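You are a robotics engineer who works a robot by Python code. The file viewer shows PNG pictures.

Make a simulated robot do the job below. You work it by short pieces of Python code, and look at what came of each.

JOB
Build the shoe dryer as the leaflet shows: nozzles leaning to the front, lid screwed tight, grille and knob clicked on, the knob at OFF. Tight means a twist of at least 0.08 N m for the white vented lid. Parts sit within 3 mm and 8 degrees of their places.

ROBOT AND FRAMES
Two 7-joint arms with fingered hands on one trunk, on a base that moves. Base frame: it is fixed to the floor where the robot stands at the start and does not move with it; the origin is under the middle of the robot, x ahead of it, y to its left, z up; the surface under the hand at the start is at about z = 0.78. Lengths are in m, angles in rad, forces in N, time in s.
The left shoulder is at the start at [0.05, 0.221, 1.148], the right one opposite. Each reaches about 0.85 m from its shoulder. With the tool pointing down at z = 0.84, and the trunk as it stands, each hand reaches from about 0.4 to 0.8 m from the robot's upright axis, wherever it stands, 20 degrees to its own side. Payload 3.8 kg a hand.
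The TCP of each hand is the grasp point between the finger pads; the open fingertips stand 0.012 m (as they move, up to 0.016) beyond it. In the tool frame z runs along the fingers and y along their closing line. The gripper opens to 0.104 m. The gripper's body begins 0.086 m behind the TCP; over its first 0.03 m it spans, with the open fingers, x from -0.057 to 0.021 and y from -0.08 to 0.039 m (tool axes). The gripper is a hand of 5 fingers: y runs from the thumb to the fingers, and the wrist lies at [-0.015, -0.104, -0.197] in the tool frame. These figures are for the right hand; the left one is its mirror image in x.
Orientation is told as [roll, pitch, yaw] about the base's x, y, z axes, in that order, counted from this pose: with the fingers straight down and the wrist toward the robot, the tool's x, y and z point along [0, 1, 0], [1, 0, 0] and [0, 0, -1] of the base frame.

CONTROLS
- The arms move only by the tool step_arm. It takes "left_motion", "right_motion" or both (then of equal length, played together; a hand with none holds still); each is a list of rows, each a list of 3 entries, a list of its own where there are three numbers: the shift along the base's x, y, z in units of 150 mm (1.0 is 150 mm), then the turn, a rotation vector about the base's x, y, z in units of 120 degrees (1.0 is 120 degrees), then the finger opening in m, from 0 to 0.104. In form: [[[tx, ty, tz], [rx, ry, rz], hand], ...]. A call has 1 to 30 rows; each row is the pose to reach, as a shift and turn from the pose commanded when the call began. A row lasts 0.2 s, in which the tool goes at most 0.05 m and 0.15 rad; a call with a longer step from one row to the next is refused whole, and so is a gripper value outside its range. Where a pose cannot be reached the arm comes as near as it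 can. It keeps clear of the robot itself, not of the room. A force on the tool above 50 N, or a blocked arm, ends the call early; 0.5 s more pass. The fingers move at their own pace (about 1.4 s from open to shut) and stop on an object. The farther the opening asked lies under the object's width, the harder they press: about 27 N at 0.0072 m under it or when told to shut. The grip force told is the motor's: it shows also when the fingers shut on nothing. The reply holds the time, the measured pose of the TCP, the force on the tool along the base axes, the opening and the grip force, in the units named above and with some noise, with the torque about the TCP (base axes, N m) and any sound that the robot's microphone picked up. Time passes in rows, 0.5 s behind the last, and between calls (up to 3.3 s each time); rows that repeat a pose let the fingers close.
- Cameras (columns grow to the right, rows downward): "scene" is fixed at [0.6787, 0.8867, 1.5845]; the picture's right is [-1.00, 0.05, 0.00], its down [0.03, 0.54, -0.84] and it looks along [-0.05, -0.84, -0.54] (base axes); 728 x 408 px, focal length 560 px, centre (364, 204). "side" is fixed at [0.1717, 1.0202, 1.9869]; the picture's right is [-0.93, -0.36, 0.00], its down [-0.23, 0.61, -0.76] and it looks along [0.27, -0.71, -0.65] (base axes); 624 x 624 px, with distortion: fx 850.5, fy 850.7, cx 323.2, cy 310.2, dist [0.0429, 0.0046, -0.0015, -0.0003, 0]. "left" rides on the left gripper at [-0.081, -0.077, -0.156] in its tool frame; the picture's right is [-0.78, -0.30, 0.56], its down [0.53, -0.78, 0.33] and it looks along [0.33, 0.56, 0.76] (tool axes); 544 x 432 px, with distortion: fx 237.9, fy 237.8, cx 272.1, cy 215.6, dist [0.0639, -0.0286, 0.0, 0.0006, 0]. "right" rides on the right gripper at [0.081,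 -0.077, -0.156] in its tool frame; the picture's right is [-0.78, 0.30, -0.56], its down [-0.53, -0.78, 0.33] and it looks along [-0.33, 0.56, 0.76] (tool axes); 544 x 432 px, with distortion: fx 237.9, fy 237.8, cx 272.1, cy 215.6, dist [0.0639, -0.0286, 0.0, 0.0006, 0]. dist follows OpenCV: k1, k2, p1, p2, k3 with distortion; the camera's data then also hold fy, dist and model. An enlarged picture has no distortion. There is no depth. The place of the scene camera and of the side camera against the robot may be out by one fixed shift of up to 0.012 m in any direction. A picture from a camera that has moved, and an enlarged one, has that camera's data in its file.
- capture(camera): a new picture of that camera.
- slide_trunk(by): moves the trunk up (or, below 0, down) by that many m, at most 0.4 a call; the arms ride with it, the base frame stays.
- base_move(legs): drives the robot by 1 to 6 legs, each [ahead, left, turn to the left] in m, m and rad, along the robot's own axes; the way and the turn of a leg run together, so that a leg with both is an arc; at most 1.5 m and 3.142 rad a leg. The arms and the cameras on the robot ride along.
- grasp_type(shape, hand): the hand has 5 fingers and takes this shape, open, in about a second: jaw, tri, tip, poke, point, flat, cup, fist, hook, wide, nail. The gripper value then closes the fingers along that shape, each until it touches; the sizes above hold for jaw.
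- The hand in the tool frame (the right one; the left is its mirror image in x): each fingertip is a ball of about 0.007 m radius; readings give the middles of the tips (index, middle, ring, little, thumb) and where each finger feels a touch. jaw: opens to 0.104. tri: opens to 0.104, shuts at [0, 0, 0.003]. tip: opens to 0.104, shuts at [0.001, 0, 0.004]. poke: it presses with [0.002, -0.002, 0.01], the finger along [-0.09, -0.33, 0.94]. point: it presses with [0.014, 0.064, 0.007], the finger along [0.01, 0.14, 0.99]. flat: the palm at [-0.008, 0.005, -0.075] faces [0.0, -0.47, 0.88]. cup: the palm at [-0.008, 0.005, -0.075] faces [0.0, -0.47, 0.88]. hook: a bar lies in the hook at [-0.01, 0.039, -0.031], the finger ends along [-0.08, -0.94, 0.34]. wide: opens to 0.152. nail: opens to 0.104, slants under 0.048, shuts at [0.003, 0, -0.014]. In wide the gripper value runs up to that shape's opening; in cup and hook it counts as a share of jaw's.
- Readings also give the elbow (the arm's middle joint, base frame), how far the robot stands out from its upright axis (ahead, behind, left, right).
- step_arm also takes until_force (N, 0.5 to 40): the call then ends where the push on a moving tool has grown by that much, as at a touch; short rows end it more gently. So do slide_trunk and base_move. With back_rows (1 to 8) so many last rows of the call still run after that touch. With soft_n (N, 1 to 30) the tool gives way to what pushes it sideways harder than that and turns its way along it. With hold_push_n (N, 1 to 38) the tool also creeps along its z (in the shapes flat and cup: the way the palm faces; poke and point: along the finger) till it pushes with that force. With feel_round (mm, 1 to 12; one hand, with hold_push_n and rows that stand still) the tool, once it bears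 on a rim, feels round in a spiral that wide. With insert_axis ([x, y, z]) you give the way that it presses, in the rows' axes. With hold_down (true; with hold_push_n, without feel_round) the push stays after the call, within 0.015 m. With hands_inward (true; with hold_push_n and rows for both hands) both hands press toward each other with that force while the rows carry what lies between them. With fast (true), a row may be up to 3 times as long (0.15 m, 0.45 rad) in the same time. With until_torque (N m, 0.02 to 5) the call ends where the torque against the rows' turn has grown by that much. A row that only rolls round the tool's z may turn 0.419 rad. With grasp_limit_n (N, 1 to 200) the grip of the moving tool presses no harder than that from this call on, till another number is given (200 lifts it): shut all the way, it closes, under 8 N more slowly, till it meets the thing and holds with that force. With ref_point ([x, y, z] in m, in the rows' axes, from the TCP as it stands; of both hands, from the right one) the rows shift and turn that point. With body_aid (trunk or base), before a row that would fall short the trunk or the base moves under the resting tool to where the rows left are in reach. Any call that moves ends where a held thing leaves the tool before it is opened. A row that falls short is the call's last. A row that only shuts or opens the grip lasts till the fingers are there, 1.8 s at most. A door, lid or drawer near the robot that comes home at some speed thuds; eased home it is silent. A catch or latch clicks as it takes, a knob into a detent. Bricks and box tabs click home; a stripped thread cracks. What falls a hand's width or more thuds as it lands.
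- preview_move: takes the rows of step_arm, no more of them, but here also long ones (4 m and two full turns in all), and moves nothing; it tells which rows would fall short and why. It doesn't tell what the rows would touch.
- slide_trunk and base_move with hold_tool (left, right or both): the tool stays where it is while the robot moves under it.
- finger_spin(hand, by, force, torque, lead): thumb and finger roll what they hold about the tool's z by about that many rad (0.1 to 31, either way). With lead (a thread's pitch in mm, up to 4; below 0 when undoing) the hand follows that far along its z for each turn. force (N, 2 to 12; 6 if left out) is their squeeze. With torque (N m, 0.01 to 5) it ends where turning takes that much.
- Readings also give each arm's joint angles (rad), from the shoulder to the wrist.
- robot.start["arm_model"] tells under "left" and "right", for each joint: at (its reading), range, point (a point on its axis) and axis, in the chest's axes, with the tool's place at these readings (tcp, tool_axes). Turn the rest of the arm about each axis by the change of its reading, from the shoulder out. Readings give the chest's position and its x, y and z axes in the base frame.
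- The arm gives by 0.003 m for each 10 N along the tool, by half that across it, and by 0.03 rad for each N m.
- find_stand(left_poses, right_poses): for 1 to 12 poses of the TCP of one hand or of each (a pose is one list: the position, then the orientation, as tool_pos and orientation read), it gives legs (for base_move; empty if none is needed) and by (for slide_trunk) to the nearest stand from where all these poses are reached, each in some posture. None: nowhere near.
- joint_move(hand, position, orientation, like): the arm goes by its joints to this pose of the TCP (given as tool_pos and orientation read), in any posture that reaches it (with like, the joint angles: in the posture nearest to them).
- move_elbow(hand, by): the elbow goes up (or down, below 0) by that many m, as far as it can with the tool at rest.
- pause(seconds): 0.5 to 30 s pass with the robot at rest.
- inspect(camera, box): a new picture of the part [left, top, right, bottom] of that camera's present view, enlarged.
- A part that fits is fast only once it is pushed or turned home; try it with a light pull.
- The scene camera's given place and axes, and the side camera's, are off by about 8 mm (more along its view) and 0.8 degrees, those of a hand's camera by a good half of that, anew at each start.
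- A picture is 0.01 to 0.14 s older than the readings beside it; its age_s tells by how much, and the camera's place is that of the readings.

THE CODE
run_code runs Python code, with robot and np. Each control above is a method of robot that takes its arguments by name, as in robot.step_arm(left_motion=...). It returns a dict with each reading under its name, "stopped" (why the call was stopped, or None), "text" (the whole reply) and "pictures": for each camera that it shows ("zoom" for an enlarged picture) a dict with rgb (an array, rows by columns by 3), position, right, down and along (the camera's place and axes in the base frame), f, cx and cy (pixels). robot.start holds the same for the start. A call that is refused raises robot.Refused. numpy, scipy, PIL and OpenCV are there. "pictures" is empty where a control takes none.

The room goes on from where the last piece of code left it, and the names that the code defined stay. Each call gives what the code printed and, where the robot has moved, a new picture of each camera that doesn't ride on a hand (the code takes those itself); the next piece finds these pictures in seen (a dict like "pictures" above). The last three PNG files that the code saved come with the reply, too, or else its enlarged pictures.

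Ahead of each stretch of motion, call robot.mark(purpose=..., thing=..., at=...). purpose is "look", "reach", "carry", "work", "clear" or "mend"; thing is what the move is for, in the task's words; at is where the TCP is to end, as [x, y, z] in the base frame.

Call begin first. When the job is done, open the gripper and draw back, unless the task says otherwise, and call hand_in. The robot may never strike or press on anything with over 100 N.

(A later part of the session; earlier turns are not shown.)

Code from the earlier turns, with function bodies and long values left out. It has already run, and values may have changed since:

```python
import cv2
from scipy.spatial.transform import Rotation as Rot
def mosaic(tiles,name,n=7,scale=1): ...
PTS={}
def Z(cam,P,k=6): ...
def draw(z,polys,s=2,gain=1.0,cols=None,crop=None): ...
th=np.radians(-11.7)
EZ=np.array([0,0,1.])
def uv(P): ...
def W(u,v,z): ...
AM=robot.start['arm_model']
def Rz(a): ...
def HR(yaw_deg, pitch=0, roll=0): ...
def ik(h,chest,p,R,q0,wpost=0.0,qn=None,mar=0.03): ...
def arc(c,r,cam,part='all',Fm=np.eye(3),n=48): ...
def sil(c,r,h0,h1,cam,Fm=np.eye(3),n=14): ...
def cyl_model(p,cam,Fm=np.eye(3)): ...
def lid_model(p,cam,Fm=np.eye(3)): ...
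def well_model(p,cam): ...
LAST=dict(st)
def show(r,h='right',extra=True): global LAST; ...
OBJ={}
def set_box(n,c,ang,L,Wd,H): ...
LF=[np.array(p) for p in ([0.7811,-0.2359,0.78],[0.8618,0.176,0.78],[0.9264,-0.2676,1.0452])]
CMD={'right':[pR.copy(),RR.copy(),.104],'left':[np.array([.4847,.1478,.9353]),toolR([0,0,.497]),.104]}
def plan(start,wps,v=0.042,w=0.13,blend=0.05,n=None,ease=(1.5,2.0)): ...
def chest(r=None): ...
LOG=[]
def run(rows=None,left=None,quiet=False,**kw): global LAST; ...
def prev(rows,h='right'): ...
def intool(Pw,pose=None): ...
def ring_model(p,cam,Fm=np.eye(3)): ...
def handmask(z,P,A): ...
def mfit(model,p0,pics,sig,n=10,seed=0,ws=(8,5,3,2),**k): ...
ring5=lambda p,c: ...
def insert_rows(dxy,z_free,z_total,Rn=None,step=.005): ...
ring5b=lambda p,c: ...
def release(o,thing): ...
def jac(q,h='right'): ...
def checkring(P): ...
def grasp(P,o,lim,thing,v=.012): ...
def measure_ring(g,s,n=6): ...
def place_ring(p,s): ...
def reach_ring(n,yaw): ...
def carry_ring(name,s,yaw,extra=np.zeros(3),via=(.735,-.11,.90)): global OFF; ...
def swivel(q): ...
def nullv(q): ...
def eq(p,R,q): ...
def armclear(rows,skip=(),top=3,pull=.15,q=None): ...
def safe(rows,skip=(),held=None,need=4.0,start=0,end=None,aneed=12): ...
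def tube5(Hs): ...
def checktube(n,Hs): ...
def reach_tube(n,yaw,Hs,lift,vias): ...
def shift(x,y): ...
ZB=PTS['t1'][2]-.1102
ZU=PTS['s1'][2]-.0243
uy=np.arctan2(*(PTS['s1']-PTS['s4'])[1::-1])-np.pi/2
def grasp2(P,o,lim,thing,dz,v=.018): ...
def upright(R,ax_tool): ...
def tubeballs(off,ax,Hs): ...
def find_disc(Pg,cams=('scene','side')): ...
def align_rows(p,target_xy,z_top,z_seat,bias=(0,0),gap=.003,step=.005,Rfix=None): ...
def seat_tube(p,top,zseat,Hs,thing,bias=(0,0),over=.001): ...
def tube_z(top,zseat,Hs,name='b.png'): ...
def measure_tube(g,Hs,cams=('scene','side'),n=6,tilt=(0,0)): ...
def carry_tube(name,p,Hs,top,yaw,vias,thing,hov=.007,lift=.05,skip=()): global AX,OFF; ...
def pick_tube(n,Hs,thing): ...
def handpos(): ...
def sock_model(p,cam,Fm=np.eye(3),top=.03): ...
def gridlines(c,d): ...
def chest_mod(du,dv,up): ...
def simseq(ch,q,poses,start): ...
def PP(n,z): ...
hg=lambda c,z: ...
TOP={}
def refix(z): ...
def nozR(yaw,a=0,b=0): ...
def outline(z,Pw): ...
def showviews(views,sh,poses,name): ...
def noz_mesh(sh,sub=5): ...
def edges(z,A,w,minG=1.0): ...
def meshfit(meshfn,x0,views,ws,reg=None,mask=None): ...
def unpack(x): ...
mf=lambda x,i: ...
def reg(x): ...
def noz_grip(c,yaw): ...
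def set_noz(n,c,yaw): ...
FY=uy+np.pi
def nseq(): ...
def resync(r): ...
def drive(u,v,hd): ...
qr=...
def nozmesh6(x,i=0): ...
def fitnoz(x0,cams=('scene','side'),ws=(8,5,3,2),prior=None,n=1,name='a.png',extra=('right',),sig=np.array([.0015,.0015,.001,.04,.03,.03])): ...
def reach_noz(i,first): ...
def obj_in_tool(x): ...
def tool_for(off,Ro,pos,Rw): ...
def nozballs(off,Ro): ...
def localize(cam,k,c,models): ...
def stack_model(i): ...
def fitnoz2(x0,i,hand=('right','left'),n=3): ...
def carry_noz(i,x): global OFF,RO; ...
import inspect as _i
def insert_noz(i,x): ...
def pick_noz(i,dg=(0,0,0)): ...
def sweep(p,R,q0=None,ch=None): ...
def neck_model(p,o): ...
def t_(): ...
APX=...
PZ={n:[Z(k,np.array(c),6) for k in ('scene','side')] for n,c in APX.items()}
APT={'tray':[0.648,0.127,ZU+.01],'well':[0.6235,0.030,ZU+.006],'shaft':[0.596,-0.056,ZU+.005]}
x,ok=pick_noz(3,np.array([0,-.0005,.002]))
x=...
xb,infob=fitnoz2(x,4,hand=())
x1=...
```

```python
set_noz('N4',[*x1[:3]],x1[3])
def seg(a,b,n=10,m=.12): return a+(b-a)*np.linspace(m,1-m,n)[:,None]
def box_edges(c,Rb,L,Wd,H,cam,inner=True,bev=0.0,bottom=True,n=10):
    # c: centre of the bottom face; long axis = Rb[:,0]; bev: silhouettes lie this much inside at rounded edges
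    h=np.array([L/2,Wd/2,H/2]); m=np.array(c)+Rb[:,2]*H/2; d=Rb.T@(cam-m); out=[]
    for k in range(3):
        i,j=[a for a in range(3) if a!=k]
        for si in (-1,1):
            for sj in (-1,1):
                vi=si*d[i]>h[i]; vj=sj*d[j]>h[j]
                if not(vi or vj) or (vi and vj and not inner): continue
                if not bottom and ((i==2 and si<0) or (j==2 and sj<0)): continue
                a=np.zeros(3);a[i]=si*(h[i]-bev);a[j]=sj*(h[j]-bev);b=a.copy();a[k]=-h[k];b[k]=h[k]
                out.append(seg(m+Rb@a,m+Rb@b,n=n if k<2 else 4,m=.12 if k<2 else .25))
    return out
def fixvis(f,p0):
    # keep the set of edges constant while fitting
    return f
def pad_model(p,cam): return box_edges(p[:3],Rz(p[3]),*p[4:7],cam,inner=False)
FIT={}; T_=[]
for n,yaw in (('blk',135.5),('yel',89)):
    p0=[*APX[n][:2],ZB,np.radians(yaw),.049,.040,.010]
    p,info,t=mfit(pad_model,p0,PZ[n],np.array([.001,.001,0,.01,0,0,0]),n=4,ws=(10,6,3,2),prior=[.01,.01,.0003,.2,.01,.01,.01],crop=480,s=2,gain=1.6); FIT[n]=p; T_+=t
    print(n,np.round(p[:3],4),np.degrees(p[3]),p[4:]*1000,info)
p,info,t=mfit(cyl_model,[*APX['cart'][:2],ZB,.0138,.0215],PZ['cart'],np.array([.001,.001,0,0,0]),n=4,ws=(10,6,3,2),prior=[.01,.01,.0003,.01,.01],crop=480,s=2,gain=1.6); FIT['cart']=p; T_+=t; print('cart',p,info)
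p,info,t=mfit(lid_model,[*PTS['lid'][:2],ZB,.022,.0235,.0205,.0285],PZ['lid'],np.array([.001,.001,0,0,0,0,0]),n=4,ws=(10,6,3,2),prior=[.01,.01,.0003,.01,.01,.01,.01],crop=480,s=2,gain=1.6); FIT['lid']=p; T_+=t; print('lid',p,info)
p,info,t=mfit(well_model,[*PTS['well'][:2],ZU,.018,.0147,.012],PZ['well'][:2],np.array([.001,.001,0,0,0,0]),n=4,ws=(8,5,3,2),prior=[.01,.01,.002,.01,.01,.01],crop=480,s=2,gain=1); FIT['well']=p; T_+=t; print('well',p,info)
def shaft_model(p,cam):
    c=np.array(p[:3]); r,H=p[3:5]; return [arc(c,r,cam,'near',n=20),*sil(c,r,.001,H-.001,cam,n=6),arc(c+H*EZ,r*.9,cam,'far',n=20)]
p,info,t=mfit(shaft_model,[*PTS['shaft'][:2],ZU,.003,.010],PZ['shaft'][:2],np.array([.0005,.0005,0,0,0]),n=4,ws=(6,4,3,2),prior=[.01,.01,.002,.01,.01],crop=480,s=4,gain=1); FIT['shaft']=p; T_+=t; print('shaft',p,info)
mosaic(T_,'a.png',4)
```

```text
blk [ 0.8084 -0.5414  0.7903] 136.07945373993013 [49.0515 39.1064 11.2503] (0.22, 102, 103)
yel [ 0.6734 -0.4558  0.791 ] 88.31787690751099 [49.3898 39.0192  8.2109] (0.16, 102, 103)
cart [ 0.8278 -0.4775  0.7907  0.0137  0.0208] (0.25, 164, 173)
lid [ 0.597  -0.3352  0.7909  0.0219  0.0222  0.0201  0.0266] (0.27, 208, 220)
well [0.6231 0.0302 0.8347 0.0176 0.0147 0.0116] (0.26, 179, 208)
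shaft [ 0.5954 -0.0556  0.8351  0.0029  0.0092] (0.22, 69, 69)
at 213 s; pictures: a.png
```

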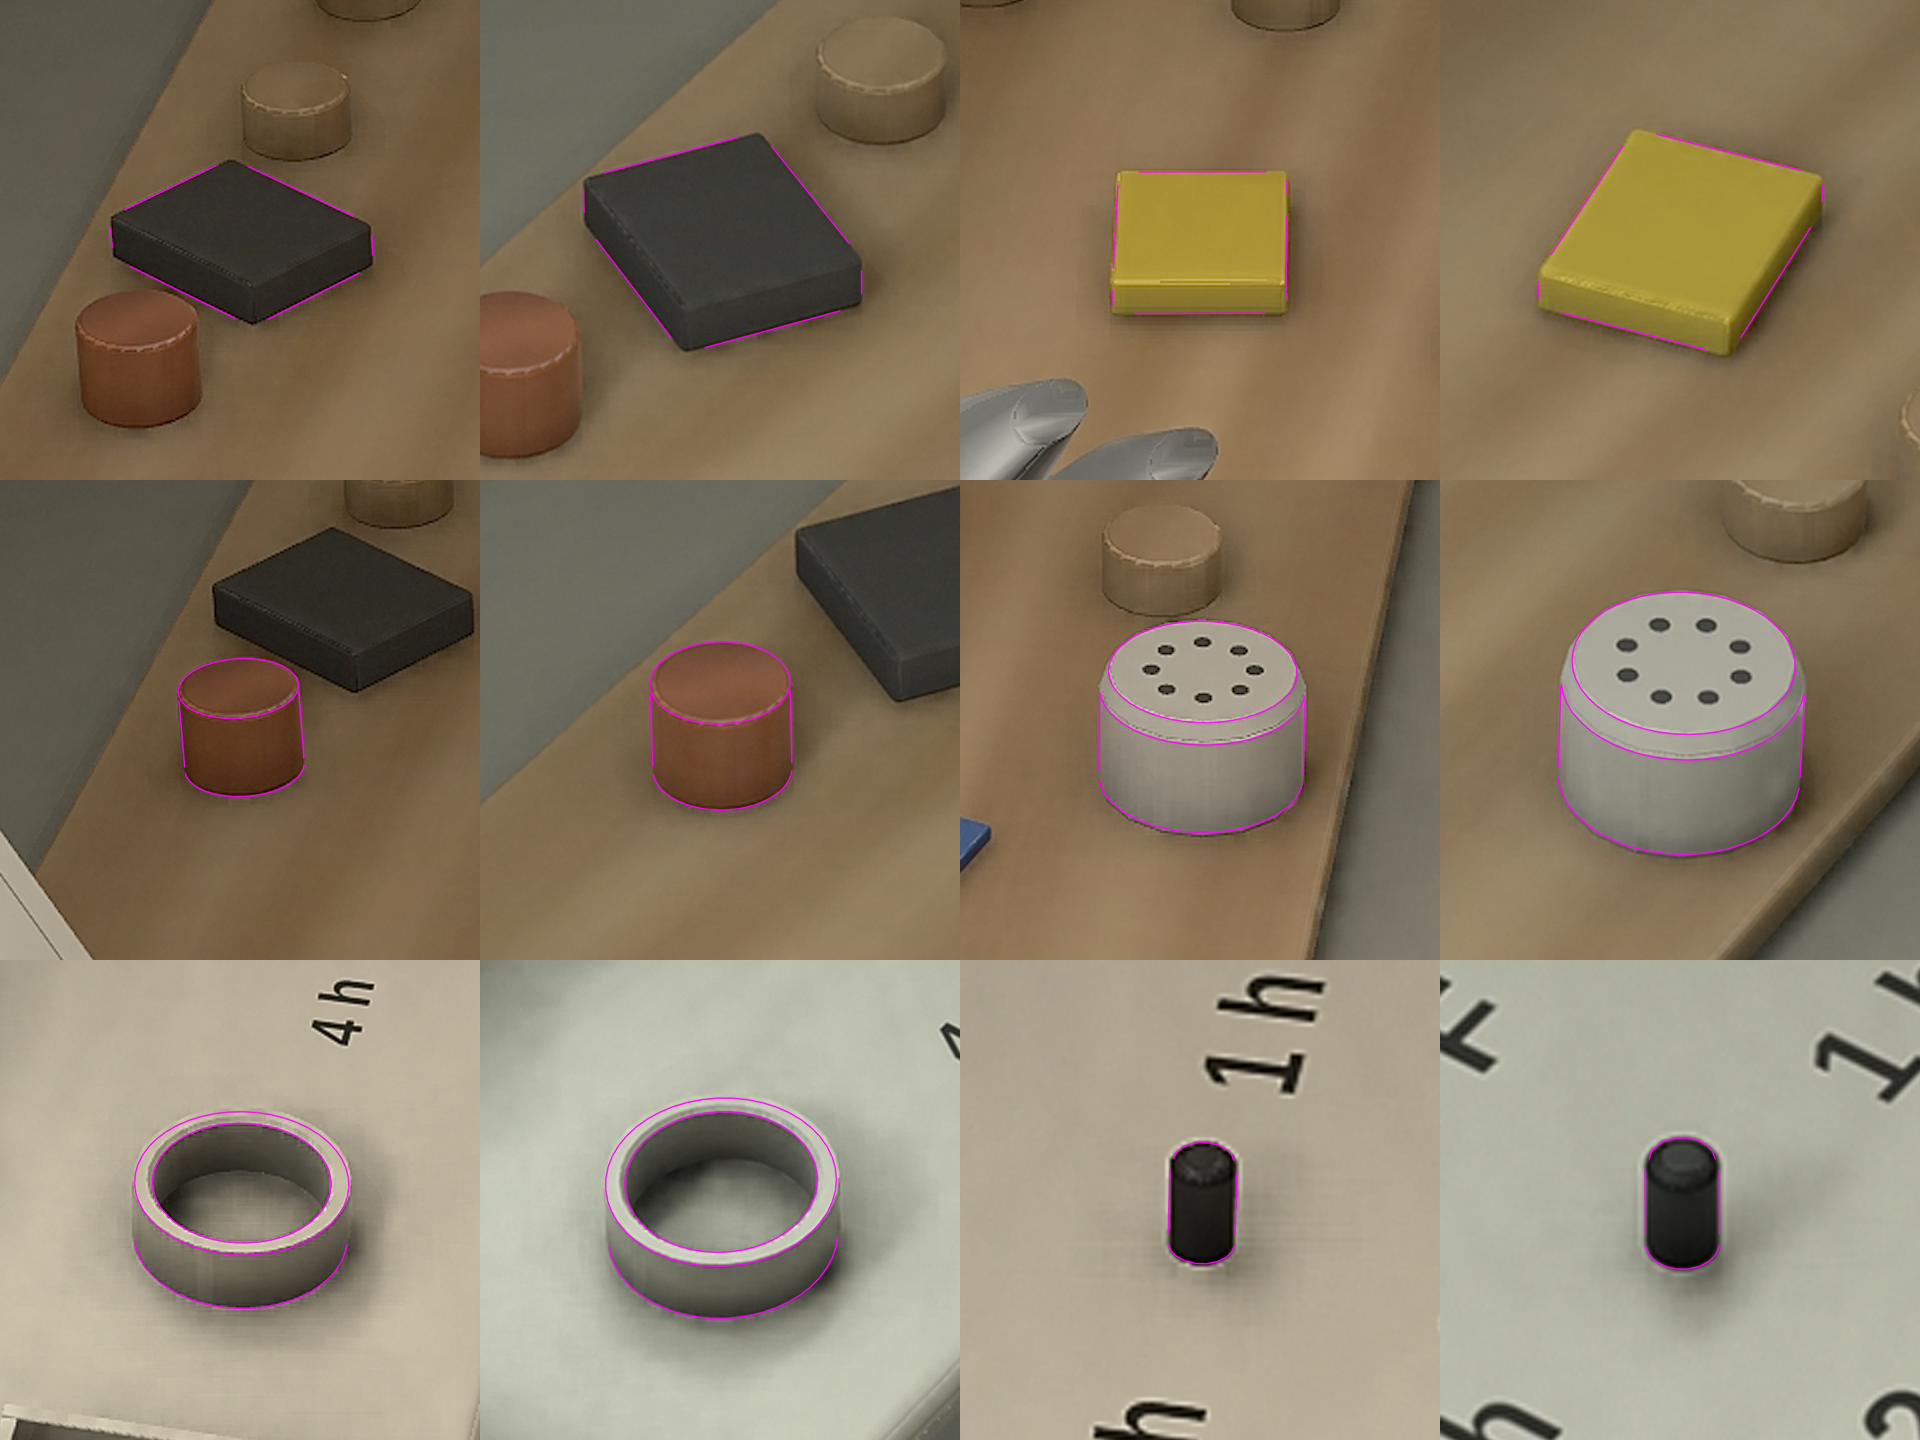

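```python
def tray_model(p,cam):
    c=np.array(p[:3]); Rb=Rz(p[3]); L,Wd,H,t,t2,g=p[4:10]; P=lambda a,b,z:c+Rb@np.array([a,b,z]); out=[]
    for s in (-1,1):
        out+=[seg(P(s*L/2,-Wd/2,H),P(s*L/2,Wd/2,H),10,.05),seg(P(s*(L/2-t),-Wd/2+t2,H),P(s*(L/2-t),Wd/2-t2,H),10,.05)]
        for k in (-1,1):
            out+=[seg(P(s*g/2,k*Wd/2,H),P(s*(L/2-t),k*Wd/2,H),5),seg(P(s*g/2,k*(Wd/2-t2),H),P(s*(L/2-t),k*(Wd/2-t2),H),5)]
    # near wall's foot, vertical edges of the far stubs and near corners
    out+=[seg(P(L/2,-Wd/2,0),P(L/2,Wd/2,0),10,.05),seg(P(L/2,-Wd/2,0),P(L/2,-Wd/2,H),6),seg(P(-g/2,-Wd/2,0),P(-g/2,-Wd/2,H),6),seg(P(-g/2,Wd/2-t2,0),P(-g/2,Wd/2-t2,H),6),seg(P(-g/2,Wd/2,0),P(-g/2,Wd/2,H),6),seg(P(g/2,Wd/2,0),P(g/2,Wd/2,H),6)]
    return out
tc=np.mean([PTS[k] for k in ('trA','trB','trC','trD')],0); T_=[]
p,info,t=mfit(tray_model,[*tc[:2],ZU,uy+np.pi/2,.056,.048,.0228,.0025,.0025,.022],PZ['tray'][:2],np.array([.0003,.0003,0,0,0,0,0,0,0,0]),n=3,ws=(4,3,2),prior=[.01,.01,.0005,.1]+[.003]*6,crop=720,s=3,gain=1); FIT['tray']=p; T_+=t
print('tray',p[:3],np.degrees(p[3]),p[4:]*1000,info)
def grille_model(p,cam,Rb=None):
    c=np.array(p[:3]); Rb=Rz(p[3]) if Rb is None else Rb; L,Wd,H,l,w,h=p[4:10]
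    E=box_edges(c,Rb,L,Wd,H,cam,inner=False)+box_edges(c+Rb[:,2]*H,Rb,l,w,h,cam,inner=True,n=6)
    return E
gc=np.mean([PTS[k] for k in ('g1','g2','g3','g4')],0)
def nozmask(z,P,A):
    ok=np.ones(len(P),bool)
    for n in ('N1','N2','N3','T3','T4','O1','O2','T1','T2')+(('N4',) if NOZ4 else ()):
        c=np.array(OBJ[n]); d=P-z['position']
        for cx,cy,r_,z0,z1 in c:
            ss=np.linspace(.5,1,120)[None,:,None]; Q=z['position']+d[:,None,:]*ss
            ok&=~((np.hypot(Q[...,0]-cx,Q[...,1]-cy)<r_+.002)&(Q[...,2]>z0-.002)&(Q[...,2]<z1+.002)).any(1)
    return ok
NOZ4=False
p,info,t=mfit(grille_model,[*gc[:2],ZB+.0005,np.radians(61.4),.056,.048,.003,.03,.011,.011],PZ['grille'],np.array([.0005,.0005,0,0,0,0,0,0,0,0]),n=3,ws=(8,5,3,2),prior=[.01,.01,.0003,.1]+[.003]*6,mask=nozmask,crop=720,s=3,gain=1.5); FIT['grille']=p; T_+=t
print('grille',p[:3],np.degrees(p[3]),p[4:]*1000,info)
def knob_model(p,cam,Fm=np.eye(3)):
    c=np.array(p[:3]); yaw=p[3]; r,H1,r2,H,a0,a1,w=p[4:11]; Rb=Fm@Rz(yaw); P=lambda a,b:c+Rb@np.array([a,b,H])
    return [arc(c,r,cam,'near',Fm),*sil(c,r,.001,H1-.001,cam,Fm,n=5),arc(c+H1*Fm[:,2],r,cam,'near',Fm),arc(c+H*Fm[:,2],r2,cam,'all',Fm),seg(P(a0,w/2),P(a1,w/2),8),seg(P(a0,-w/2),P(a1,-w/2),8),seg(P(a0,-w/2),P(a0,w/2),3,.25)]
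p,info,t=mfit(knob_model,[*PTS['km'][:2],ZB+.001,np.radians(-80),.0158,.010,.015,.0165,.001,.014,.003],PZ['knob'][1:],np.array([.0005,.0005,0,0.02,0,0,0,0,0,0,0]),n=3,ws=(8,5,3,2),prior=[.01,.01,.0001,.1]+[.003]*7,crop=720,s=3,gain=1.5); FIT['knob']=p; T_+=t
print('knob',p[:3],np.degrees(p[3]),p[4:]*1000,info)
mosaic(T_,'a.png',3); NOZ4=True
```

```text
tray [0.6474 0.1271 0.8351] 75.95097971889554 [57.7297 47.5858 22.6907  2.7856  2.6384 24.2748] (0.22, 241, 248)
grille [ 0.6774 -0.2998  0.79  ] 61.8555791976185 [57.4936 47.5746  3.1204 28.3205 11.4841 12.1777] (0.24, 135, 159)
knob [ 0.7397 -0.3323  0.7905] -80.70958508472233 [15.8179 11.8213 15.0154 16.7686  0.4895 14.0001  3.0376] (0.2, 128, 136)
at 213 s; pictures: none, as the robot has not moved
```

```python
mosaic(T_,'c.png',3)
print(LF)
# leaflet panels 6-8 seen by the right hand camera from where it stands
z=robot.inspect(camera='right',box=[0,0,300,240])['pictures']['zoom']
cv2.imwrite('d.png',cv2.cvtColor(cv2.resize(z['rgb'],None,fx=2,fy=2,interpolation=cv2.INTER_CUBIC),cv2.COLOR_RGB2BGR))
```

```text
[array([ 0.7811, -0.2359,  0.78  ]), array([0.8618, 0.176 , 0.78  ]), array([ 0.9264, -0.2676,  1.0452])]
at 213 s; pictures: d.png
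```

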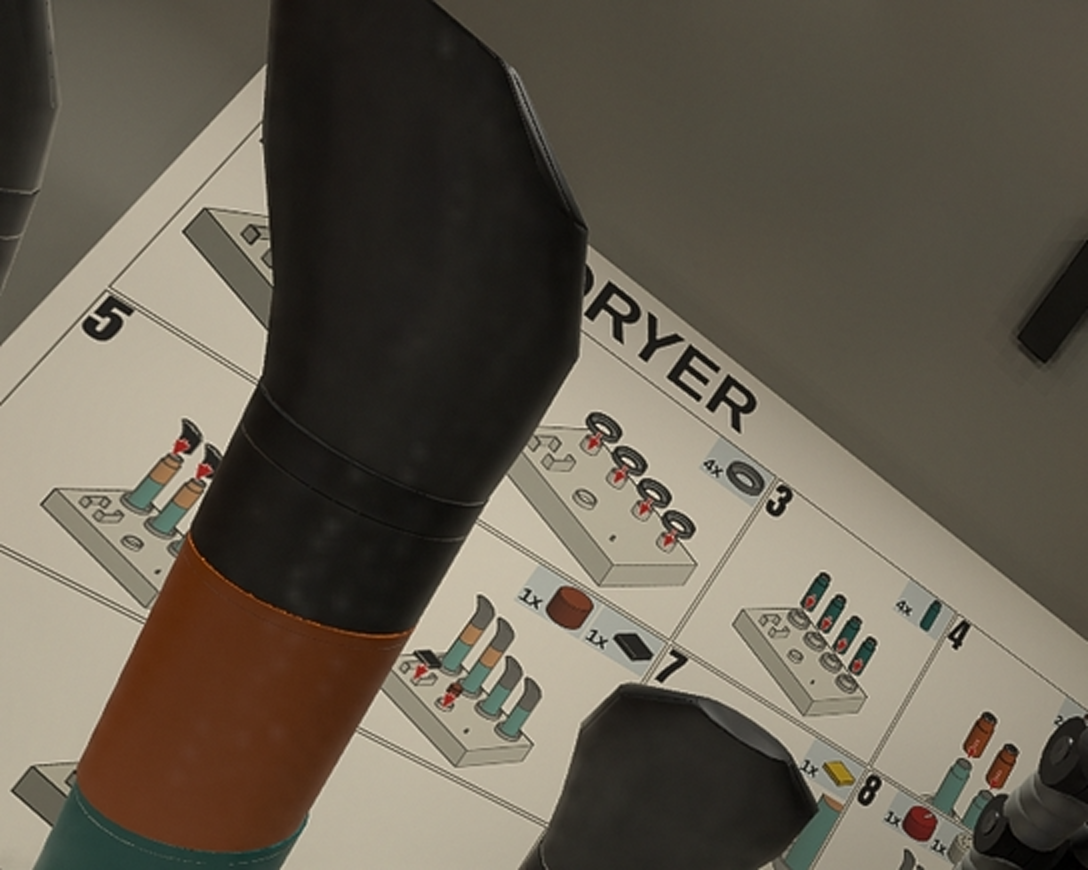

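```python
print([t.shape for t in T_])
mosaic([t[:720,:720] for t in T_],'e.png',3)
```

```text
[(720, 720, 3), (720, 720, 3), (720, 720, 3), (720, 720, 3), (720, 720, 3)]
at 213 s; pictures: none, as the robot has not moved
```

```python
mosaic([t[60:660,60:660] for t in T_],'a.png',3)
```

```text
at 213 s; pictures: a.png
```

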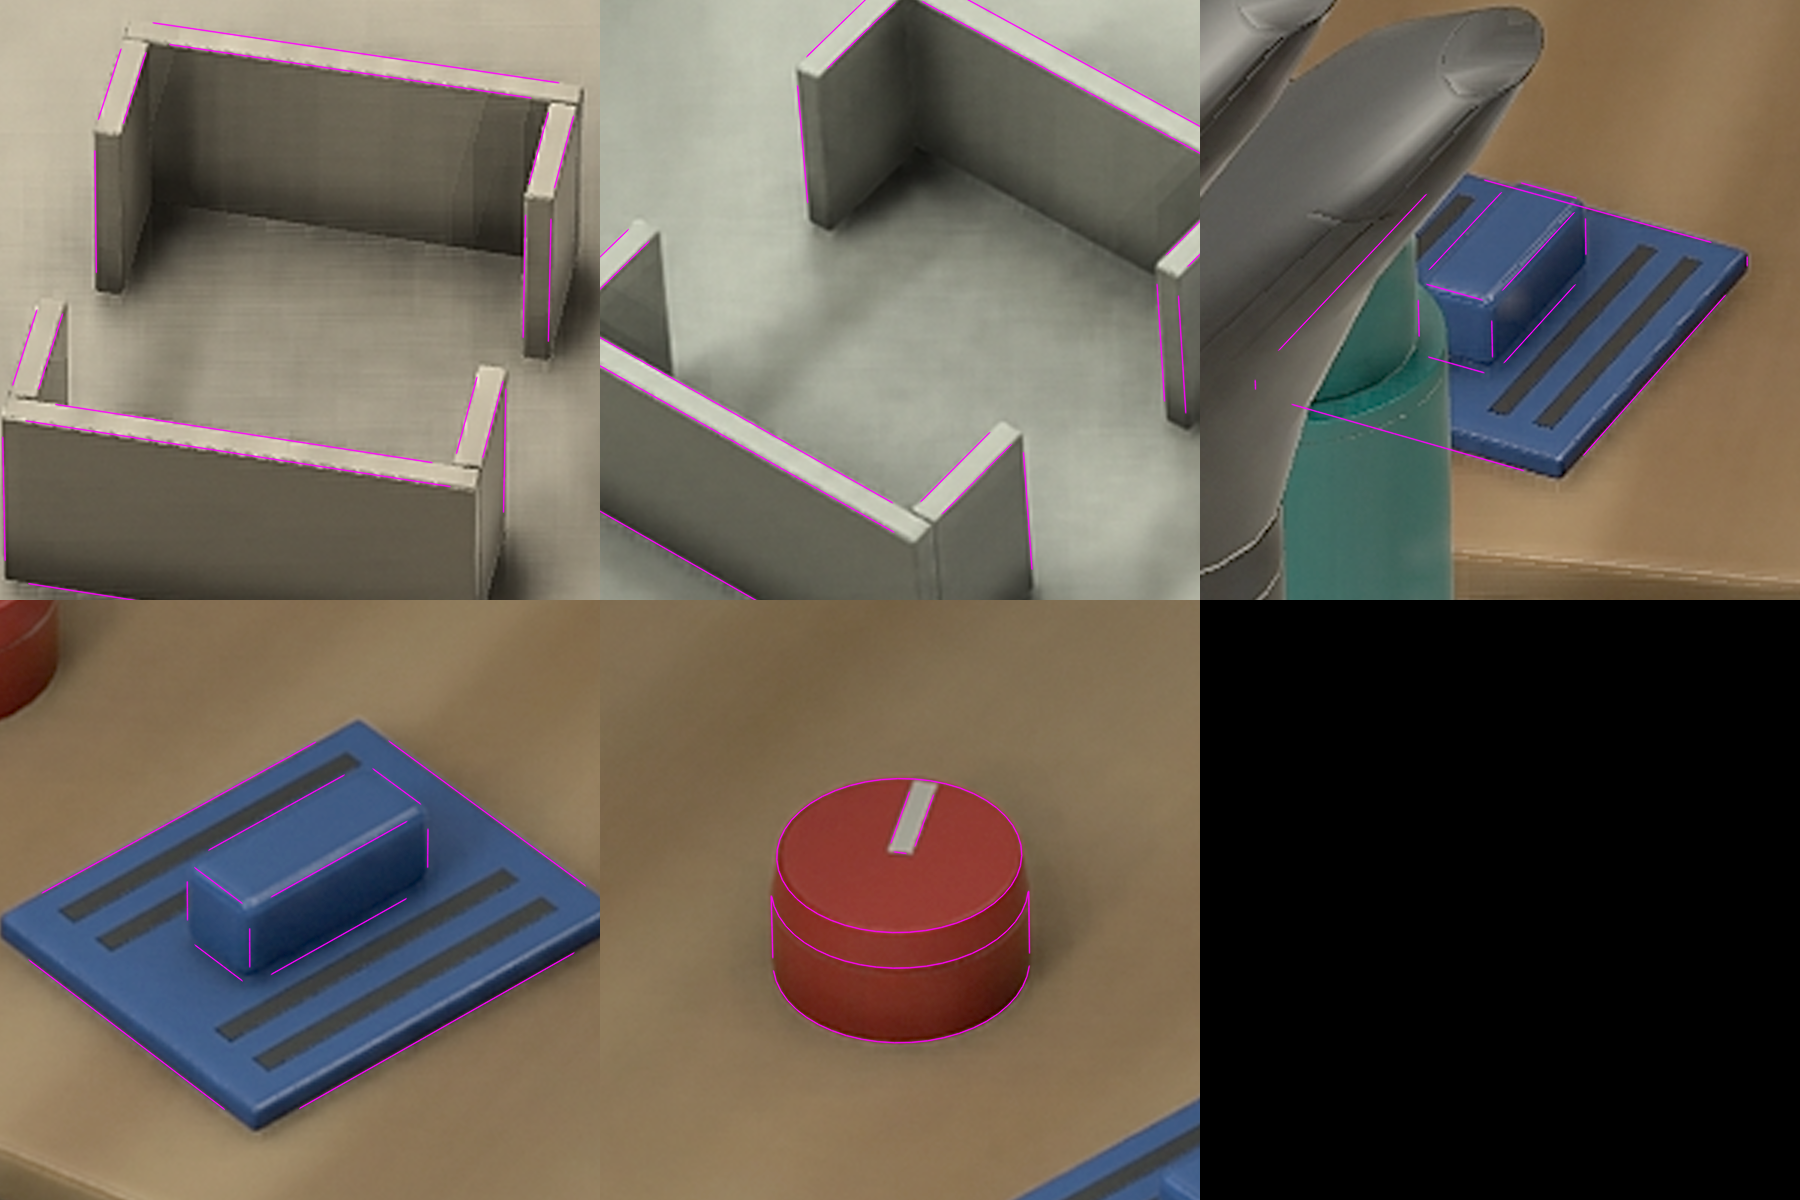

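```python
print(LAST['text']); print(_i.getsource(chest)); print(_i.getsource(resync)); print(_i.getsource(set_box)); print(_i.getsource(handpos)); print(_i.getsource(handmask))
for n in FIT: print(n,np.round(uv(FIT[n][:3]),4))
for n in ('cart','blk','yel','grille','lid','knob','tray','well','shaft'): print(n,len(OBJ[n]),np.round(OBJ[n][0],4))
print([(h,round(t,1)) for h,t,*_ in LOG][:5])
```

```text
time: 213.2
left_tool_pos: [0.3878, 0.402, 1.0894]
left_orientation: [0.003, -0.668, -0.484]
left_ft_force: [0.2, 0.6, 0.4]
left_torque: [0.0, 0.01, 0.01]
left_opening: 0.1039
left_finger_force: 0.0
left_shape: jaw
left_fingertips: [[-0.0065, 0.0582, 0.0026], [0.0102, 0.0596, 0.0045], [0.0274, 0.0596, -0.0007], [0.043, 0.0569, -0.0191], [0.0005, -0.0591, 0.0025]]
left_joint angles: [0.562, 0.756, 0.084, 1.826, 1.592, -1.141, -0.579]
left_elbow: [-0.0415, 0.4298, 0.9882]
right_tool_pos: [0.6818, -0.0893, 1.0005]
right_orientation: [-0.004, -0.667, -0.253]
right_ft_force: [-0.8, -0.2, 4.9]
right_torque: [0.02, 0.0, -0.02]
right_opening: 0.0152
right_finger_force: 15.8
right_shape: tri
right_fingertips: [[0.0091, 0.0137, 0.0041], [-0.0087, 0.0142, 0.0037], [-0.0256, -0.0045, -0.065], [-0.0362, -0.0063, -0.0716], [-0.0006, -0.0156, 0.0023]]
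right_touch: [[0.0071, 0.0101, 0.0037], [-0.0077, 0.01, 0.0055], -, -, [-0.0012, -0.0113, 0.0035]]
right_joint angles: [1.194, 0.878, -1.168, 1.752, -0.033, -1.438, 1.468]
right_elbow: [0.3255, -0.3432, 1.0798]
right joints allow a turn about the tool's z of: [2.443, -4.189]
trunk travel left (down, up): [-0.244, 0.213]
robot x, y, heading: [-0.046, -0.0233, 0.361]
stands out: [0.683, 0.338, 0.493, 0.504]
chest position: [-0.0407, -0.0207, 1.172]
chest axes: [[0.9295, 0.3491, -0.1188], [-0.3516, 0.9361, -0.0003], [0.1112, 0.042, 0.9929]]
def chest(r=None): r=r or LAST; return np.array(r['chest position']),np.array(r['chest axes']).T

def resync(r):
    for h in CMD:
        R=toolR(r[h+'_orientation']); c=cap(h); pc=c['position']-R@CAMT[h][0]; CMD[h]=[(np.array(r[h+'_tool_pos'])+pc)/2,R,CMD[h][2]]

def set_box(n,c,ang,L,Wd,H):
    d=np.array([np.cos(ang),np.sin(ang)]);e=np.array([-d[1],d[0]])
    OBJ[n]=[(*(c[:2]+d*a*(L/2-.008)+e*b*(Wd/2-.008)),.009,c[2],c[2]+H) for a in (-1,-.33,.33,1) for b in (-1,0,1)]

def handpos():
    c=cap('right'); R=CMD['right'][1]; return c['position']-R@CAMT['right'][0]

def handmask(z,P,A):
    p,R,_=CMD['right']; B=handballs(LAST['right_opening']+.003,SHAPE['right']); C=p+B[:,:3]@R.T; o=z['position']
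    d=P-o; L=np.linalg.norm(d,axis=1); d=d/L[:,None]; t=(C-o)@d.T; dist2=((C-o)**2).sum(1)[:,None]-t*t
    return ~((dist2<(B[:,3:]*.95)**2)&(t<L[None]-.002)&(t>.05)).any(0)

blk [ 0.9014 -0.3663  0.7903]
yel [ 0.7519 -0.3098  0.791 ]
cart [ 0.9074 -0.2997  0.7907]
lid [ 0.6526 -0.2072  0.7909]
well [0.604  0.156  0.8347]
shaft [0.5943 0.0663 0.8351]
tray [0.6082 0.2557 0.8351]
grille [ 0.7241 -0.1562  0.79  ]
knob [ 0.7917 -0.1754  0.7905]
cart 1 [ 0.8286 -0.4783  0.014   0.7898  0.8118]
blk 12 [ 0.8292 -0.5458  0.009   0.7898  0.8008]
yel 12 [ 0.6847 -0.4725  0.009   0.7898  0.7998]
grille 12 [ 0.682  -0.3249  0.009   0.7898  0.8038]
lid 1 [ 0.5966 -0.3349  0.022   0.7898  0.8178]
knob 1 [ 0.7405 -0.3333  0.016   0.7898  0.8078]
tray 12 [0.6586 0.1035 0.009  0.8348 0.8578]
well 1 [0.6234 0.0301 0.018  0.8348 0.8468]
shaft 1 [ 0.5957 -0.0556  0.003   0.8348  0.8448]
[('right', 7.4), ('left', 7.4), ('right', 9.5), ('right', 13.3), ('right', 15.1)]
at 213 s; pictures: none, as the robot has not moved
```

```python
for n in ('blk','yel'): set_box(n,np.array([*FIT[n][:2],.790]),FIT[n][3],.05,.04,.012 if n=='blk' else .009)
OBJ['cart']=[(*FIT['cart'][:2],.014,.79,.812)]; OBJ['knob']=[(*FIT['knob'][:2],.016,.79,.8075)]; OBJ['lid']=[(*FIT['lid'][:2],.022,.79,.818)]
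def set_grille(c,yaw):
    set_box('grille',np.array(c),yaw,.058,.048,.0035); d=np.array([np.cos(yaw),np.sin(yaw)])
    OBJ['ghandle']=[(*(np.array(c[:2])+d*a),.006,c[2],c[2]+.0155) for a in (-.008,-.004,0,.004,.008)]
set_grille(FIT['grille'][:3],FIT['grille'][3])
TRC=np.array([*FIT['tray'][:2],.835]); TRY=FIT['tray'][3]
def set_tray():
    Rb=Rz(TRY); L=[]
    for s in (-1,1):
        for b in np.linspace(-.0225,.0225,16): L.append((*(TRC+Rb@[s*.0275,b,0])[:2],.0017,.835,.858))
        for k in (-1,1):
            for a in np.linspace(.0135,.0255,5): L.append((*(TRC+Rb@[s*a,k*.0225,0])[:2],.0017,.835,.858))
    OBJ['tray']=L
set_tray(); WELL=np.array([*FIT['well'][:2],.835]); SHAFT=np.array([*FIT['shaft'][:2],.835])
def chest_at(u,v,hd,up):
    cp,cR=chest_mod(0,0,up); bx,by_,a0=LAST['robot x, y, heading']; Q=Rz(np.radians(hd)+th-a0)
    return W(u,v,0)+Q@(cp-[bx,by_,0]),Q@cR
def RT(yaw,tilt=0,pitch=0):
    # tilt>0 leans the wrist toward the tool's +x (to the left)
    return HR(yaw,pitch)@Rot.from_euler('y',-tilt,degrees=True).as_matrix()
print('wrist dir',uv(RT(0,15)@[0,0,-1]))
yb=np.degrees(FIT['blk'][3]-th)-90; yt=np.degrees(TRY-th)-90; print(yb,yt)
for st in [(0.055,-.135,40,-.12),(0.055,-.135,40,-.17),(0.055,-.135,40,-.22),(0.055,-.17,40,-.17)]:
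    ch=chest_at(*st); sh=ch[0]+ch[1]@np.array(AM['right']['point'][1]); print(st,'shoulder',np.round(uv(sh),3))
    for nm,P,R in [('cart',[*FIT['cart'][:2],.811],RT(0)),('blk0',[*FIT['blk'][:2],.803],RT(yb)),('blk10',[*FIT['blk'][:2],.803],RT(yb,10)),('blk15',[*FIT['blk'][:2],.803],RT(yb,15)),('blk10up',[*FIT['blk'][:2],.86],RT(yb,10)),('tray',TRC+[0,0,.013],RT(yt,10)),('well',WELL+[0,0,.022],RT(20))]:
        w=np.array(P)+R@[-.015,-.104,-.197]; q,e,pts=ik('right',ch,np.array(P),R,qr,mar=0.0)
        print('   ',nm,'d %.3f err %.4f'%(np.linalg.norm(w-sh),e),np.round(q,2),np.round(uv(pts[3]),2))
```

```text
wrist dir [0.     0.2588 0.9659]
57.77945373993015 -2.3490202811044583
(0.055, -0.135, 40, -0.12) shoulder [ 0.268 -0.244  1.03 ]
    cart d 0.541 err 0.0000 [ 0.85  0.77  0.44  1.23  0.32 -1.43  0.06] [ 0.5  -0.32  0.87]
    blk0 d 0.631 err 0.0051 [ 1.57  1.03  0.24  0.19  0.65 -1.46 -1.38] [ 0.54 -0.35  1.02]
    blk10 d 0.597 err 0.0000 [ 1.    0.97  0.48  0.77  0.83 -1.5  -1.25] [ 0.52 -0.36  0.93]
    blk15 d 0.580 err 0.0000 [ 0.88  0.91  0.59  0.94  0.79 -1.48 -1.24] [ 0.51 -0.36  0.91]
    blk10up d 0.597 err 0.0000 [ 1.14  1.02  0.39  0.77  0.81 -1.59 -1.2 ] [ 0.53 -0.36  0.96]
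    tray d 0.575 err 0.0000 [ 1.43 -0.18 -0.62  0.98 -0.19 -1.95  1.06] [ 0.43 -0.02  0.93]
    well d 0.428 err 0.0000 [ 1.03  0.15 -0.44  1.82  0.   -1.95  0.7 ] [ 0.45 -0.13  0.83]
(0.055, -0.135, 40, -0.17) shoulder [ 0.283 -0.232  0.973]
    cart d 0.528 err 0.0000 [ 0.98  0.8   0.47  1.31  0.31 -1.58  0.03] [ 0.53 -0.31  0.83]
    blk0 d 0.621 err 0.0001 [ 1.63  1.08  0.14  0.35  0.77 -1.62 -1.28] [ 0.55 -0.34  0.96]
    blk10 d 0.587 err 0.0000 [ 1.1   1.01  0.52  0.87  0.8  -1.64 -1.19] [ 0.53 -0.35  0.88]
    blk15 d 0.570 err 0.0000 [ 0.99  0.95  0.62  1.02  0.76 -1.62 -1.2 ] [ 0.53 -0.35  0.86]
    blk10up d 0.592 err 0.0000 [ 1.31  1.07  0.36  0.82  0.8  -1.7  -1.16] [ 0.54 -0.35  0.92]
    tray d 0.562 err 0.0000 [ 1.86  0.07 -1.21  1.08  0.64 -2.01  1.39] [ 0.5  -0.04  0.96]
    well d 0.416 err 0.0000 [ 1.45  0.48 -0.76  1.87  0.53 -2.01  1.08] [ 0.55 -0.16  0.87]
(0.055, -0.135, 40, -0.22) shoulder [ 0.298 -0.219  0.916]
    cart d 0.523 err 0.0000 [ 1.15  0.86  0.46  1.34  0.32 -1.71  0.01] [ 0.55 -0.31  0.8 ]
    blk0 d 0.617 err 0.0000 [ 1.76  1.12  0.12  0.46  0.76 -1.75 -1.22] [ 0.56 -0.34  0.91]
    blk10 d 0.583 err 0.0000 [ 1.27  1.07  0.49  0.91  0.8  -1.75 -1.16] [ 0.55 -0.35  0.85]
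    blk15 d 0.566 err 0.0000 [ 1.16  1.02  0.6   1.05  0.76 -1.74 -1.17] [ 0.55 -0.35  0.83]
    blk10up d 0.594 err 0.0000 [ 1.58  1.13  0.23  0.8   0.8  -1.8  -1.14] [ 0.56 -0.35  0.89]
    tray d 0.555 err 0.0000 [ 2.18  0.13 -1.42  1.13  0.98 -2.01  1.48] [ 0.52 -0.04  0.97]
    well d 0.413 err 0.0000 [ 1.82  0.59 -0.94  1.89  0.85 -2.01  1.24] [ 0.58 -0.17  0.88]
(0.055, -0.17, 40, -0.17) shoulder [ 0.283 -0.267  0.973]
    cart d 0.524 err 0.0000 [ 1.01  0.77  0.39  1.34  0.3  -1.59  0.1 ] [ 0.53 -0.34  0.83]
    blk0 d 0.609 err 0.0000 [ 1.38  1.02  0.27  0.62  0.83 -1.66 -1.14] [ 0.55 -0.37  0.92]
    blk10 d 0.575 err 0.0000 [ 1.07  0.95  0.51  0.98  0.8  -1.64 -1.11] [ 0.53 -0.38  0.87]
    blk15 d 0.559 err 0.0000 [ 0.98  0.9   0.58  1.11  0.76 -1.62 -1.12] [ 0.53 -0.38  0.85]
    blk10up d 0.581 err 0.0000 [ 1.26  1.01  0.37  0.93  0.8  -1.71 -1.07] [ 0.55 -0.38  0.9 ]
    tray d 0.594 err 0.0000 [ 1.68 -0.27 -0.59  0.8  -0.16 -1.97  1.06] [ 0.43 -0.02  0.93]
    well d 0.445 err 0.0000 [ 1.44  0.32 -0.71  1.75  0.39 -2.01  1.  ] [ 0.53 -0.16  0.86]
at 213 s; pictures: none, as the robot has not moved
```

```python
def ride(P,Rm,u,v,hd):
    bx,by_,a0=LAST['robot x, y, heading']; Q=Rz(np.radians(hd)+th-a0); return W(u,v,0)+Q@(P-[bx,by_,0]),Q@Rm
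def t_(st,ycart=-5,ywell=25,tilt=15):
    p,Rc,_=CMD['right']; ax=-Rc[:,2]; q=np.array(LAST['right_joint angles'])
    P1=W(.67,-.24,1.04); R1=RT(ycart-8)
    q=simseq(chest(),q,[('away',[(p+ax*.065,None,None),(P1,R1,None)])],[p,Rc,.044])
    P2,R2=ride(P1,R1,*st[:3]); 
    for s in np.linspace(0,1,5)[1:]:
        ch=chest_at(*st[:3],st[3]*s); q,e,pts=ik('right',ch,P2+[0,0,st[3]*s],R2,q,mar=0.0)
    P3=P2+[0,0,st[3]]; print('after trunk',uv(P3),np.round(q,2),uv(pts[3]))
    gc=np.array([*FIT['cart'][:2],.811]); gb=np.array([*FIT['blk'][:2],.803])
    seq=[('cart',[(gc+[0,0,.05],RT(ycart),None),(gc,None,None)]),
         ('well',[(gc+[0,0,.07],None,None),(W(.62,-.06,.93),RT(ywell),None),(WELL+[0,0,.07],None,None),(WELL+[0,0,.022],None,None)]),
         ('blk',[(WELL+[0,0,.08],None,None),(W(.62,-.08,.93),None,None),(gb+[0,0,.06],RT(yb,tilt),None),(gb,None,None)]),
         ('tray',[(gb+[0,0,.07],None,None),(W(.61,-.05,.93),RT(yt+15,tilt),None),(TRC+[0,0,.075],RT(yt,tilt),None),(TRC+[0,0,.013],None,None)]),
         ('yel',[(TRC+[0,0,.08],None,None),(W(.60,-.05,.93),None,None),(np.array([*FIT['yel'][:2],.86]),RT(10),None),(np.array([*FIT['yel'][:2],.803]),None,None)]),
         ('tray2',[(np.array([*FIT['yel'][:2],.87]),None,None),(W(.60,-.05,.93),None,None),(TRC+[0,0,.075],RT(yt),None),(TRC+[0,0,.025],None,None)])]
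    q=simseq(ch,q,seq,[P3,R2,.044])
for st in [(0.055,-.135,40,-.06),(0.055,-.135,40,-.09),(0.055,-.135,40,-.12)]:
    print(st); t_(st)
```

```text
(0.055, -0.135, 40, -0.06)
  away   err 0.0000 d 0.39-0.456 zmin 1.080 vmin -0.419 [ 1.11  1.53 -0.78  1.69  1.06 -1.39  0.93] [ 0.3  -0.42  1.17]
after trunk [ 0.7866 -0.2469  0.98  ] [ 1.14  1.64 -0.75  1.77  1.13 -1.37  0.96] [ 0.4473 -0.4757  1.1164]
  cart   err 0.0000 d 0.45-0.562 zmin 1.044 vmin -0.474 [ 1.02  1.29 -0.84  1.09  1.03 -0.93  0.66] [ 0.49 -0.41  1.04]
  well   err 0.0000 d 0.33-0.560 zmin 0.999 vmin -0.469 [ 1.32  0.63 -1.14  1.73  0.62 -1.54  1.19] [ 0.52 -0.23  1.  ]
  blk    err 0.0000 d 0.32-0.600 zmin 1.007 vmin -0.496 [ 1.14  1.34 -1.07  0.73  2.08 -0.87 -1.28] [ 0.49 -0.42  1.06]
  tray   err 0.0000 d 0.34-0.615 zmin 1.040 vmin -0.489 [ 1.64 -0.17 -1.44  0.51  0.69 -1.65  1.32] [ 0.41 -0.02  1.06]
  yel    err 0.0000 d 0.33-0.613 zmin 1.069 vmin -0.521 [ 1.59  1.86 -1.72  1.85  1.07 -0.72  0.78] [ 0.39 -0.52  1.1 ]
  tray2  err 0.0000 d 0.31-0.566 zmin 1.078 vmin -0.522 [ 1.71  0.15 -1.59  1.05  0.88 -1.57  1.66] [ 0.48 -0.08  1.08]
(0.055, -0.135, 40, -0.09)
  away   err 0.0000 d 0.39-0.456 zmin 1.080 vmin -0.419 [ 1.11  1.53 -0.78  1.69  1.06 -1.39  0.93] [ 0.3  -0.42  1.17]
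after trunk [ 0.7866 -0.2469  0.95  ] [ 1.16  1.7  -0.73  1.81  1.17 -1.35  0.96] [ 0.4461 -0.476   1.0924]
  cart   err 0.0000 d 0.44-0.549 zmin 1.025 vmin -0.474 [ 1.06  1.37 -0.8   1.18  1.06 -0.99  0.66] [ 0.49 -0.42  1.02]
  well   err 0.0000 d 0.32-0.547 zmin 0.981 vmin -0.468 [ 1.43  0.65 -1.13  1.79  0.69 -1.61  1.2 ] [ 0.54 -0.22  0.98]
  blk    err 0.0000 d 0.31-0.589 zmin 0.987 vmin -0.496 [ 1.23  1.44 -1.1   0.85  2.07 -0.89 -1.21] [ 0.49 -0.43  1.04]
  tray   err 0.0000 d 0.33-0.602 zmin 1.028 vmin -0.489 [ 1.77 -0.07 -1.54  0.71  0.84 -1.74  1.38] [ 0.45 -0.03  1.05]
  yel    err 0.0000 d 0.32-0.601 zmin 1.054 vmin -0.521 [ 1.85  1.94 -1.78  1.91  1.12 -0.86  0.66] [ 0.38 -0.52  1.06]
  tray2  err 0.0000 d 0.30-0.554 zmin 1.056 vmin -0.521 [ 1.83  0.19 -1.62  1.14  0.96 -1.62  1.69] [ 0.5  -0.08  1.07]
(0.055, -0.135, 40, -0.12)
  away   err 0.0000 d 0.39-0.456 zmin 1.080 vmin -0.419 [ 1.11  1.53 -0.78  1.69  1.06 -1.39  0.93] [ 0.3  -0.42  1.17]
after trunk [ 0.7866 -0.2469  0.92  ] [ 1.18  1.76 -0.73  1.84  1.21 -1.32  0.97] [ 0.4441 -0.4755  1.0694]
  cart   err 0.0000 d 0.43-0.538 zmin 1.003 vmin -0.473 [ 1.07  1.43 -0.72  1.25  1.09 -1.06  0.65] [ 0.5  -0.43  1.  ]
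  well   err 0.0000 d 0.32-0.538 zmin 0.946 vmin -0.466 [ 1.46  0.64 -1.02  1.84  0.69 -1.72  1.16] [ 0.55 -0.21  0.95]
  blk    err 0.0000 d 0.31-0.580 zmin 0.948 vmin -0.492 [ 1.2   1.52 -0.97  0.94  2.02 -0.95 -1.15] [ 0.49 -0.44  1.02]
  tray   err 0.0000 d 0.32-0.591 zmin 0.993 vmin -0.486 [ 1.88 -0.02 -1.56  0.84  0.92 -1.81  1.42] [ 0.47 -0.03  1.04]
  yel    err 0.0000 d 0.31-0.591 zmin 0.996 vmin -0.517 [ 2.12  2.02 -1.83  1.95  1.13 -1.02  0.56] [ 0.37 -0.52  1.  ]
  tray2  err 0.0000 d 0.30-0.544 zmin 0.999 vmin -0.517 [ 1.95  0.22 -1.62  1.21  1.02 -1.67  1.7 ] [ 0.51 -0.08  1.05]
at 213 s; pictures: none, as the robot has not moved
```

```python
ST=(0.055,-.112,40,-.11)
def unride(P,Rm,u,v,hd):
    bx,by_,a0=LAST['robot x, y, heading']; Q=Rz(np.radians(hd)+th-a0); return np.array([bx,by_,0])+Q.T@(P-W(u,v,0)),Q.T@Rm
P1,R1=unride(W(.88,-.295,.99),RT(-5),*ST[:3]); print(uv(P1))
p,Rc,_=CMD['right']; ax=-Rc[:,2]
rows=plan([p,Rc,.044],[(p+ax*.065,None,None),(W(.66,-.08,1.05),None,None),(P1,R1,.048)],blend=[.03,.08],ease=(1.5,3))
pv=prev(rows); print(pv); ok=safe(rows,start=2); print(ok)
if ok and pv.startswith('every'):
    r=release(.044,'nozzle')
    robot.mark(purpose='reach',thing='brown cartridge',at=[*FIT['cart'][:2],.811]); r=run(rows)
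```

```text
[ 0.7531 -0.3229  0.99  ]
every row is in reach
n 14 hand [('N4', 31.7, 0), ('N3', 86.5, 0), ('shelf', 93.8, 11), ('T4', 96.9, 0)] 
  arm0 ([('shelf', 108, 13), ('wall', 120, 8), ('N4', 169, 0)], 'ikerr 0.0000 dmax 0.546', array([ 1.18,  1.39, -0.89,  1.2 ,  1.07, -1.16,  0.6 ]), array([ 0.331, -0.393,  1.147]), 79) 
  armP ([('shelf', 108, 13), ('wall', 121, 8), ('N4', 169, 0)], 'ikerr 0.0000 dmax 0.546', array([ 0.86,  1.29, -0.41,  1.2 ,  0.92, -1.25,  0.54]), array([ 0.334, -0.384,  1.118]), 67)
True
t 215.6 stop None | pos [0.683, -0.0885, 0.9985] uv [0.6868 0.0518 0.9985] ori [-0.004, -0.667, -0.253] F [-0.7, -0.6, 0.8] T [0.04, 0.0, 0.02] open 0.0446 grip 0.0 elbow uv [ 0.3891 -0.2711  1.0786] q [1.194, 0.878, -1.166, 1.751, -0.033, -1.438, 1.466]
   > left_mean force: [0.06, 0.02, 0.08]
   > right_mean force: [-0.12, 0.21, 0.13]
   > right joints allow a turn about the tool's z of: [2.443, -4.189]
   meas-cmd mm [ 1.4 -0.   1.8] rot [-0.002 -0.007  0.003]
t 218.8 stop None | pos [0.6711, -0.47, 0.9909] uv [ 0.7525 -0.3241  0.9909] ori [0.004, -0.002, -0.421] F [-0.3, -0.4, -0.6] T [-0.02, 0.01, -0.01] open 0.0477 grip 0.0 elbow uv [ 0.331  -0.3963  1.1524] q [1.243, 1.408, -0.97, 1.206, 1.098, -1.143, 0.606]
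   > right joints allow a turn about the tool's z of: [1.222, -1.047]
   meas-cmd mm [-0.9 -1.1  0.9] rot [ 0.003 -0.003  0.003]
at 219 s; pictures: scene, side
```

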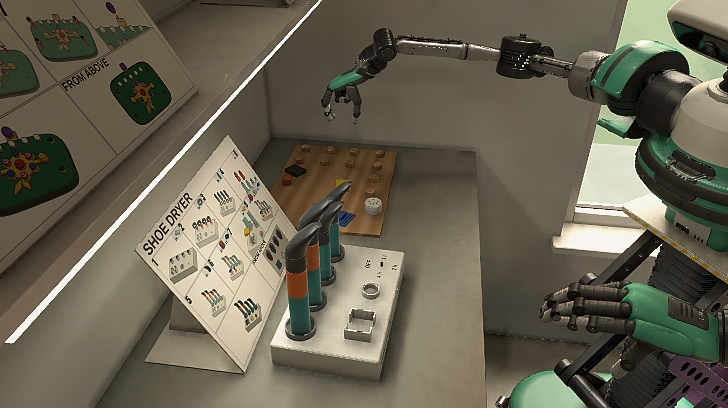

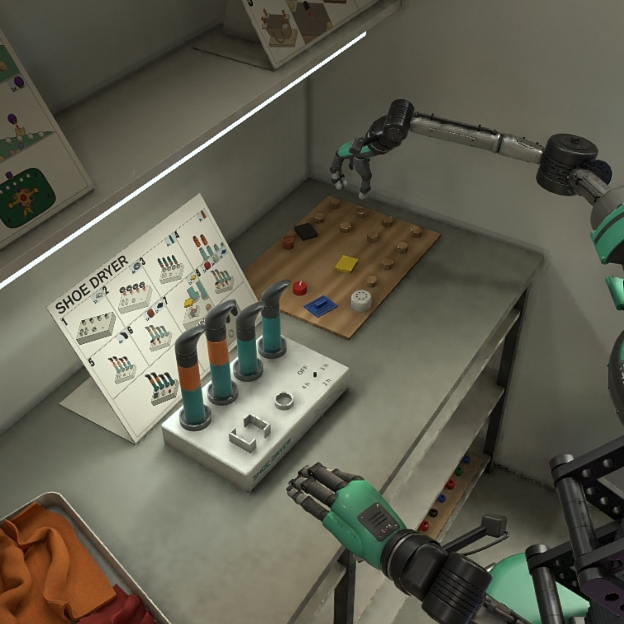

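```python
for i in (3,4): xx,info=fitnoz2([*(TOP[i]-[0,0,.02]),FY,0,0],i,hand=('left',))
robot.mark(purpose='reach',thing='brown cartridge',at=[*FIT['cart'][:2],.811])
r=drive(*ST[:3])
if r['stopped'] is None:
    r=robot.slide_trunk(by=ST[3]); show(r); resync(r)
    print(uv(CMD['right'][0]),uv(CMD['left'][0]),uv(chest()[0]+chest()[1]@np.array(AM['right']['point'][1])), r['trunk travel left (down, up)'])
```

```text
localize left [-0.2144 -2.4861 -0.646 ] (0.35, 45, 62)
nozzle off mm [ -0.4894   0.1037 -19.9985] yaw err deg -1.11 tilt [-0.0028 -0.0026] (0.46, 231, 274)
  localize left [-0.0153 -2.7007 -0.4717] (0.49, 42, 60)
nozzle off mm [  0.9256  -0.5333 -20.5334] yaw err deg -0.06 tilt [-0.0046 -0.0021] (0.51, 227, 260)
leg [ 0.0298 -0.1208] 0.1329281783143953
t 220.7 stop None | pos [0.7998, -0.4678, 0.9911] uv [ 0.878  -0.2959  0.9911] ori [0.003, -0.003, -0.29] F [-0.8, 0.0, -0.4] T [-0.03, -0.01, 0.03] open 0.0477 grip 0.2 elbow uv [ 0.4654 -0.4244  1.1478] q [1.243, 1.408, -0.97, 1.208, 1.096, -1.143, 0.607]
[0.0301, -0.116, 0.487] [ 0.053  -0.1075  0.    ]
t 222.6 stop None | pos [0.7994, -0.4686, 0.8826] uv [ 0.8778 -0.2968  0.8826] ori [0.001, -0.005, -0.29] F [-0.4, -0.1, -0.6] T [-0.01, -0.06, 0.02] open 0.0477 grip 0.0 elbow uv [ 0.4684 -0.4307  1.0517] q [0.738, 1.602, -0.391, 1.381, 1.208, -1.112, 0.653]
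[ 0.8775 -0.2964  0.8821] [0.3244 0.4323 0.9811] [ 0.263  -0.2245  1.0437] [-0.134, 0.323]
at 223 s; pictures: scene, side, a.png
```

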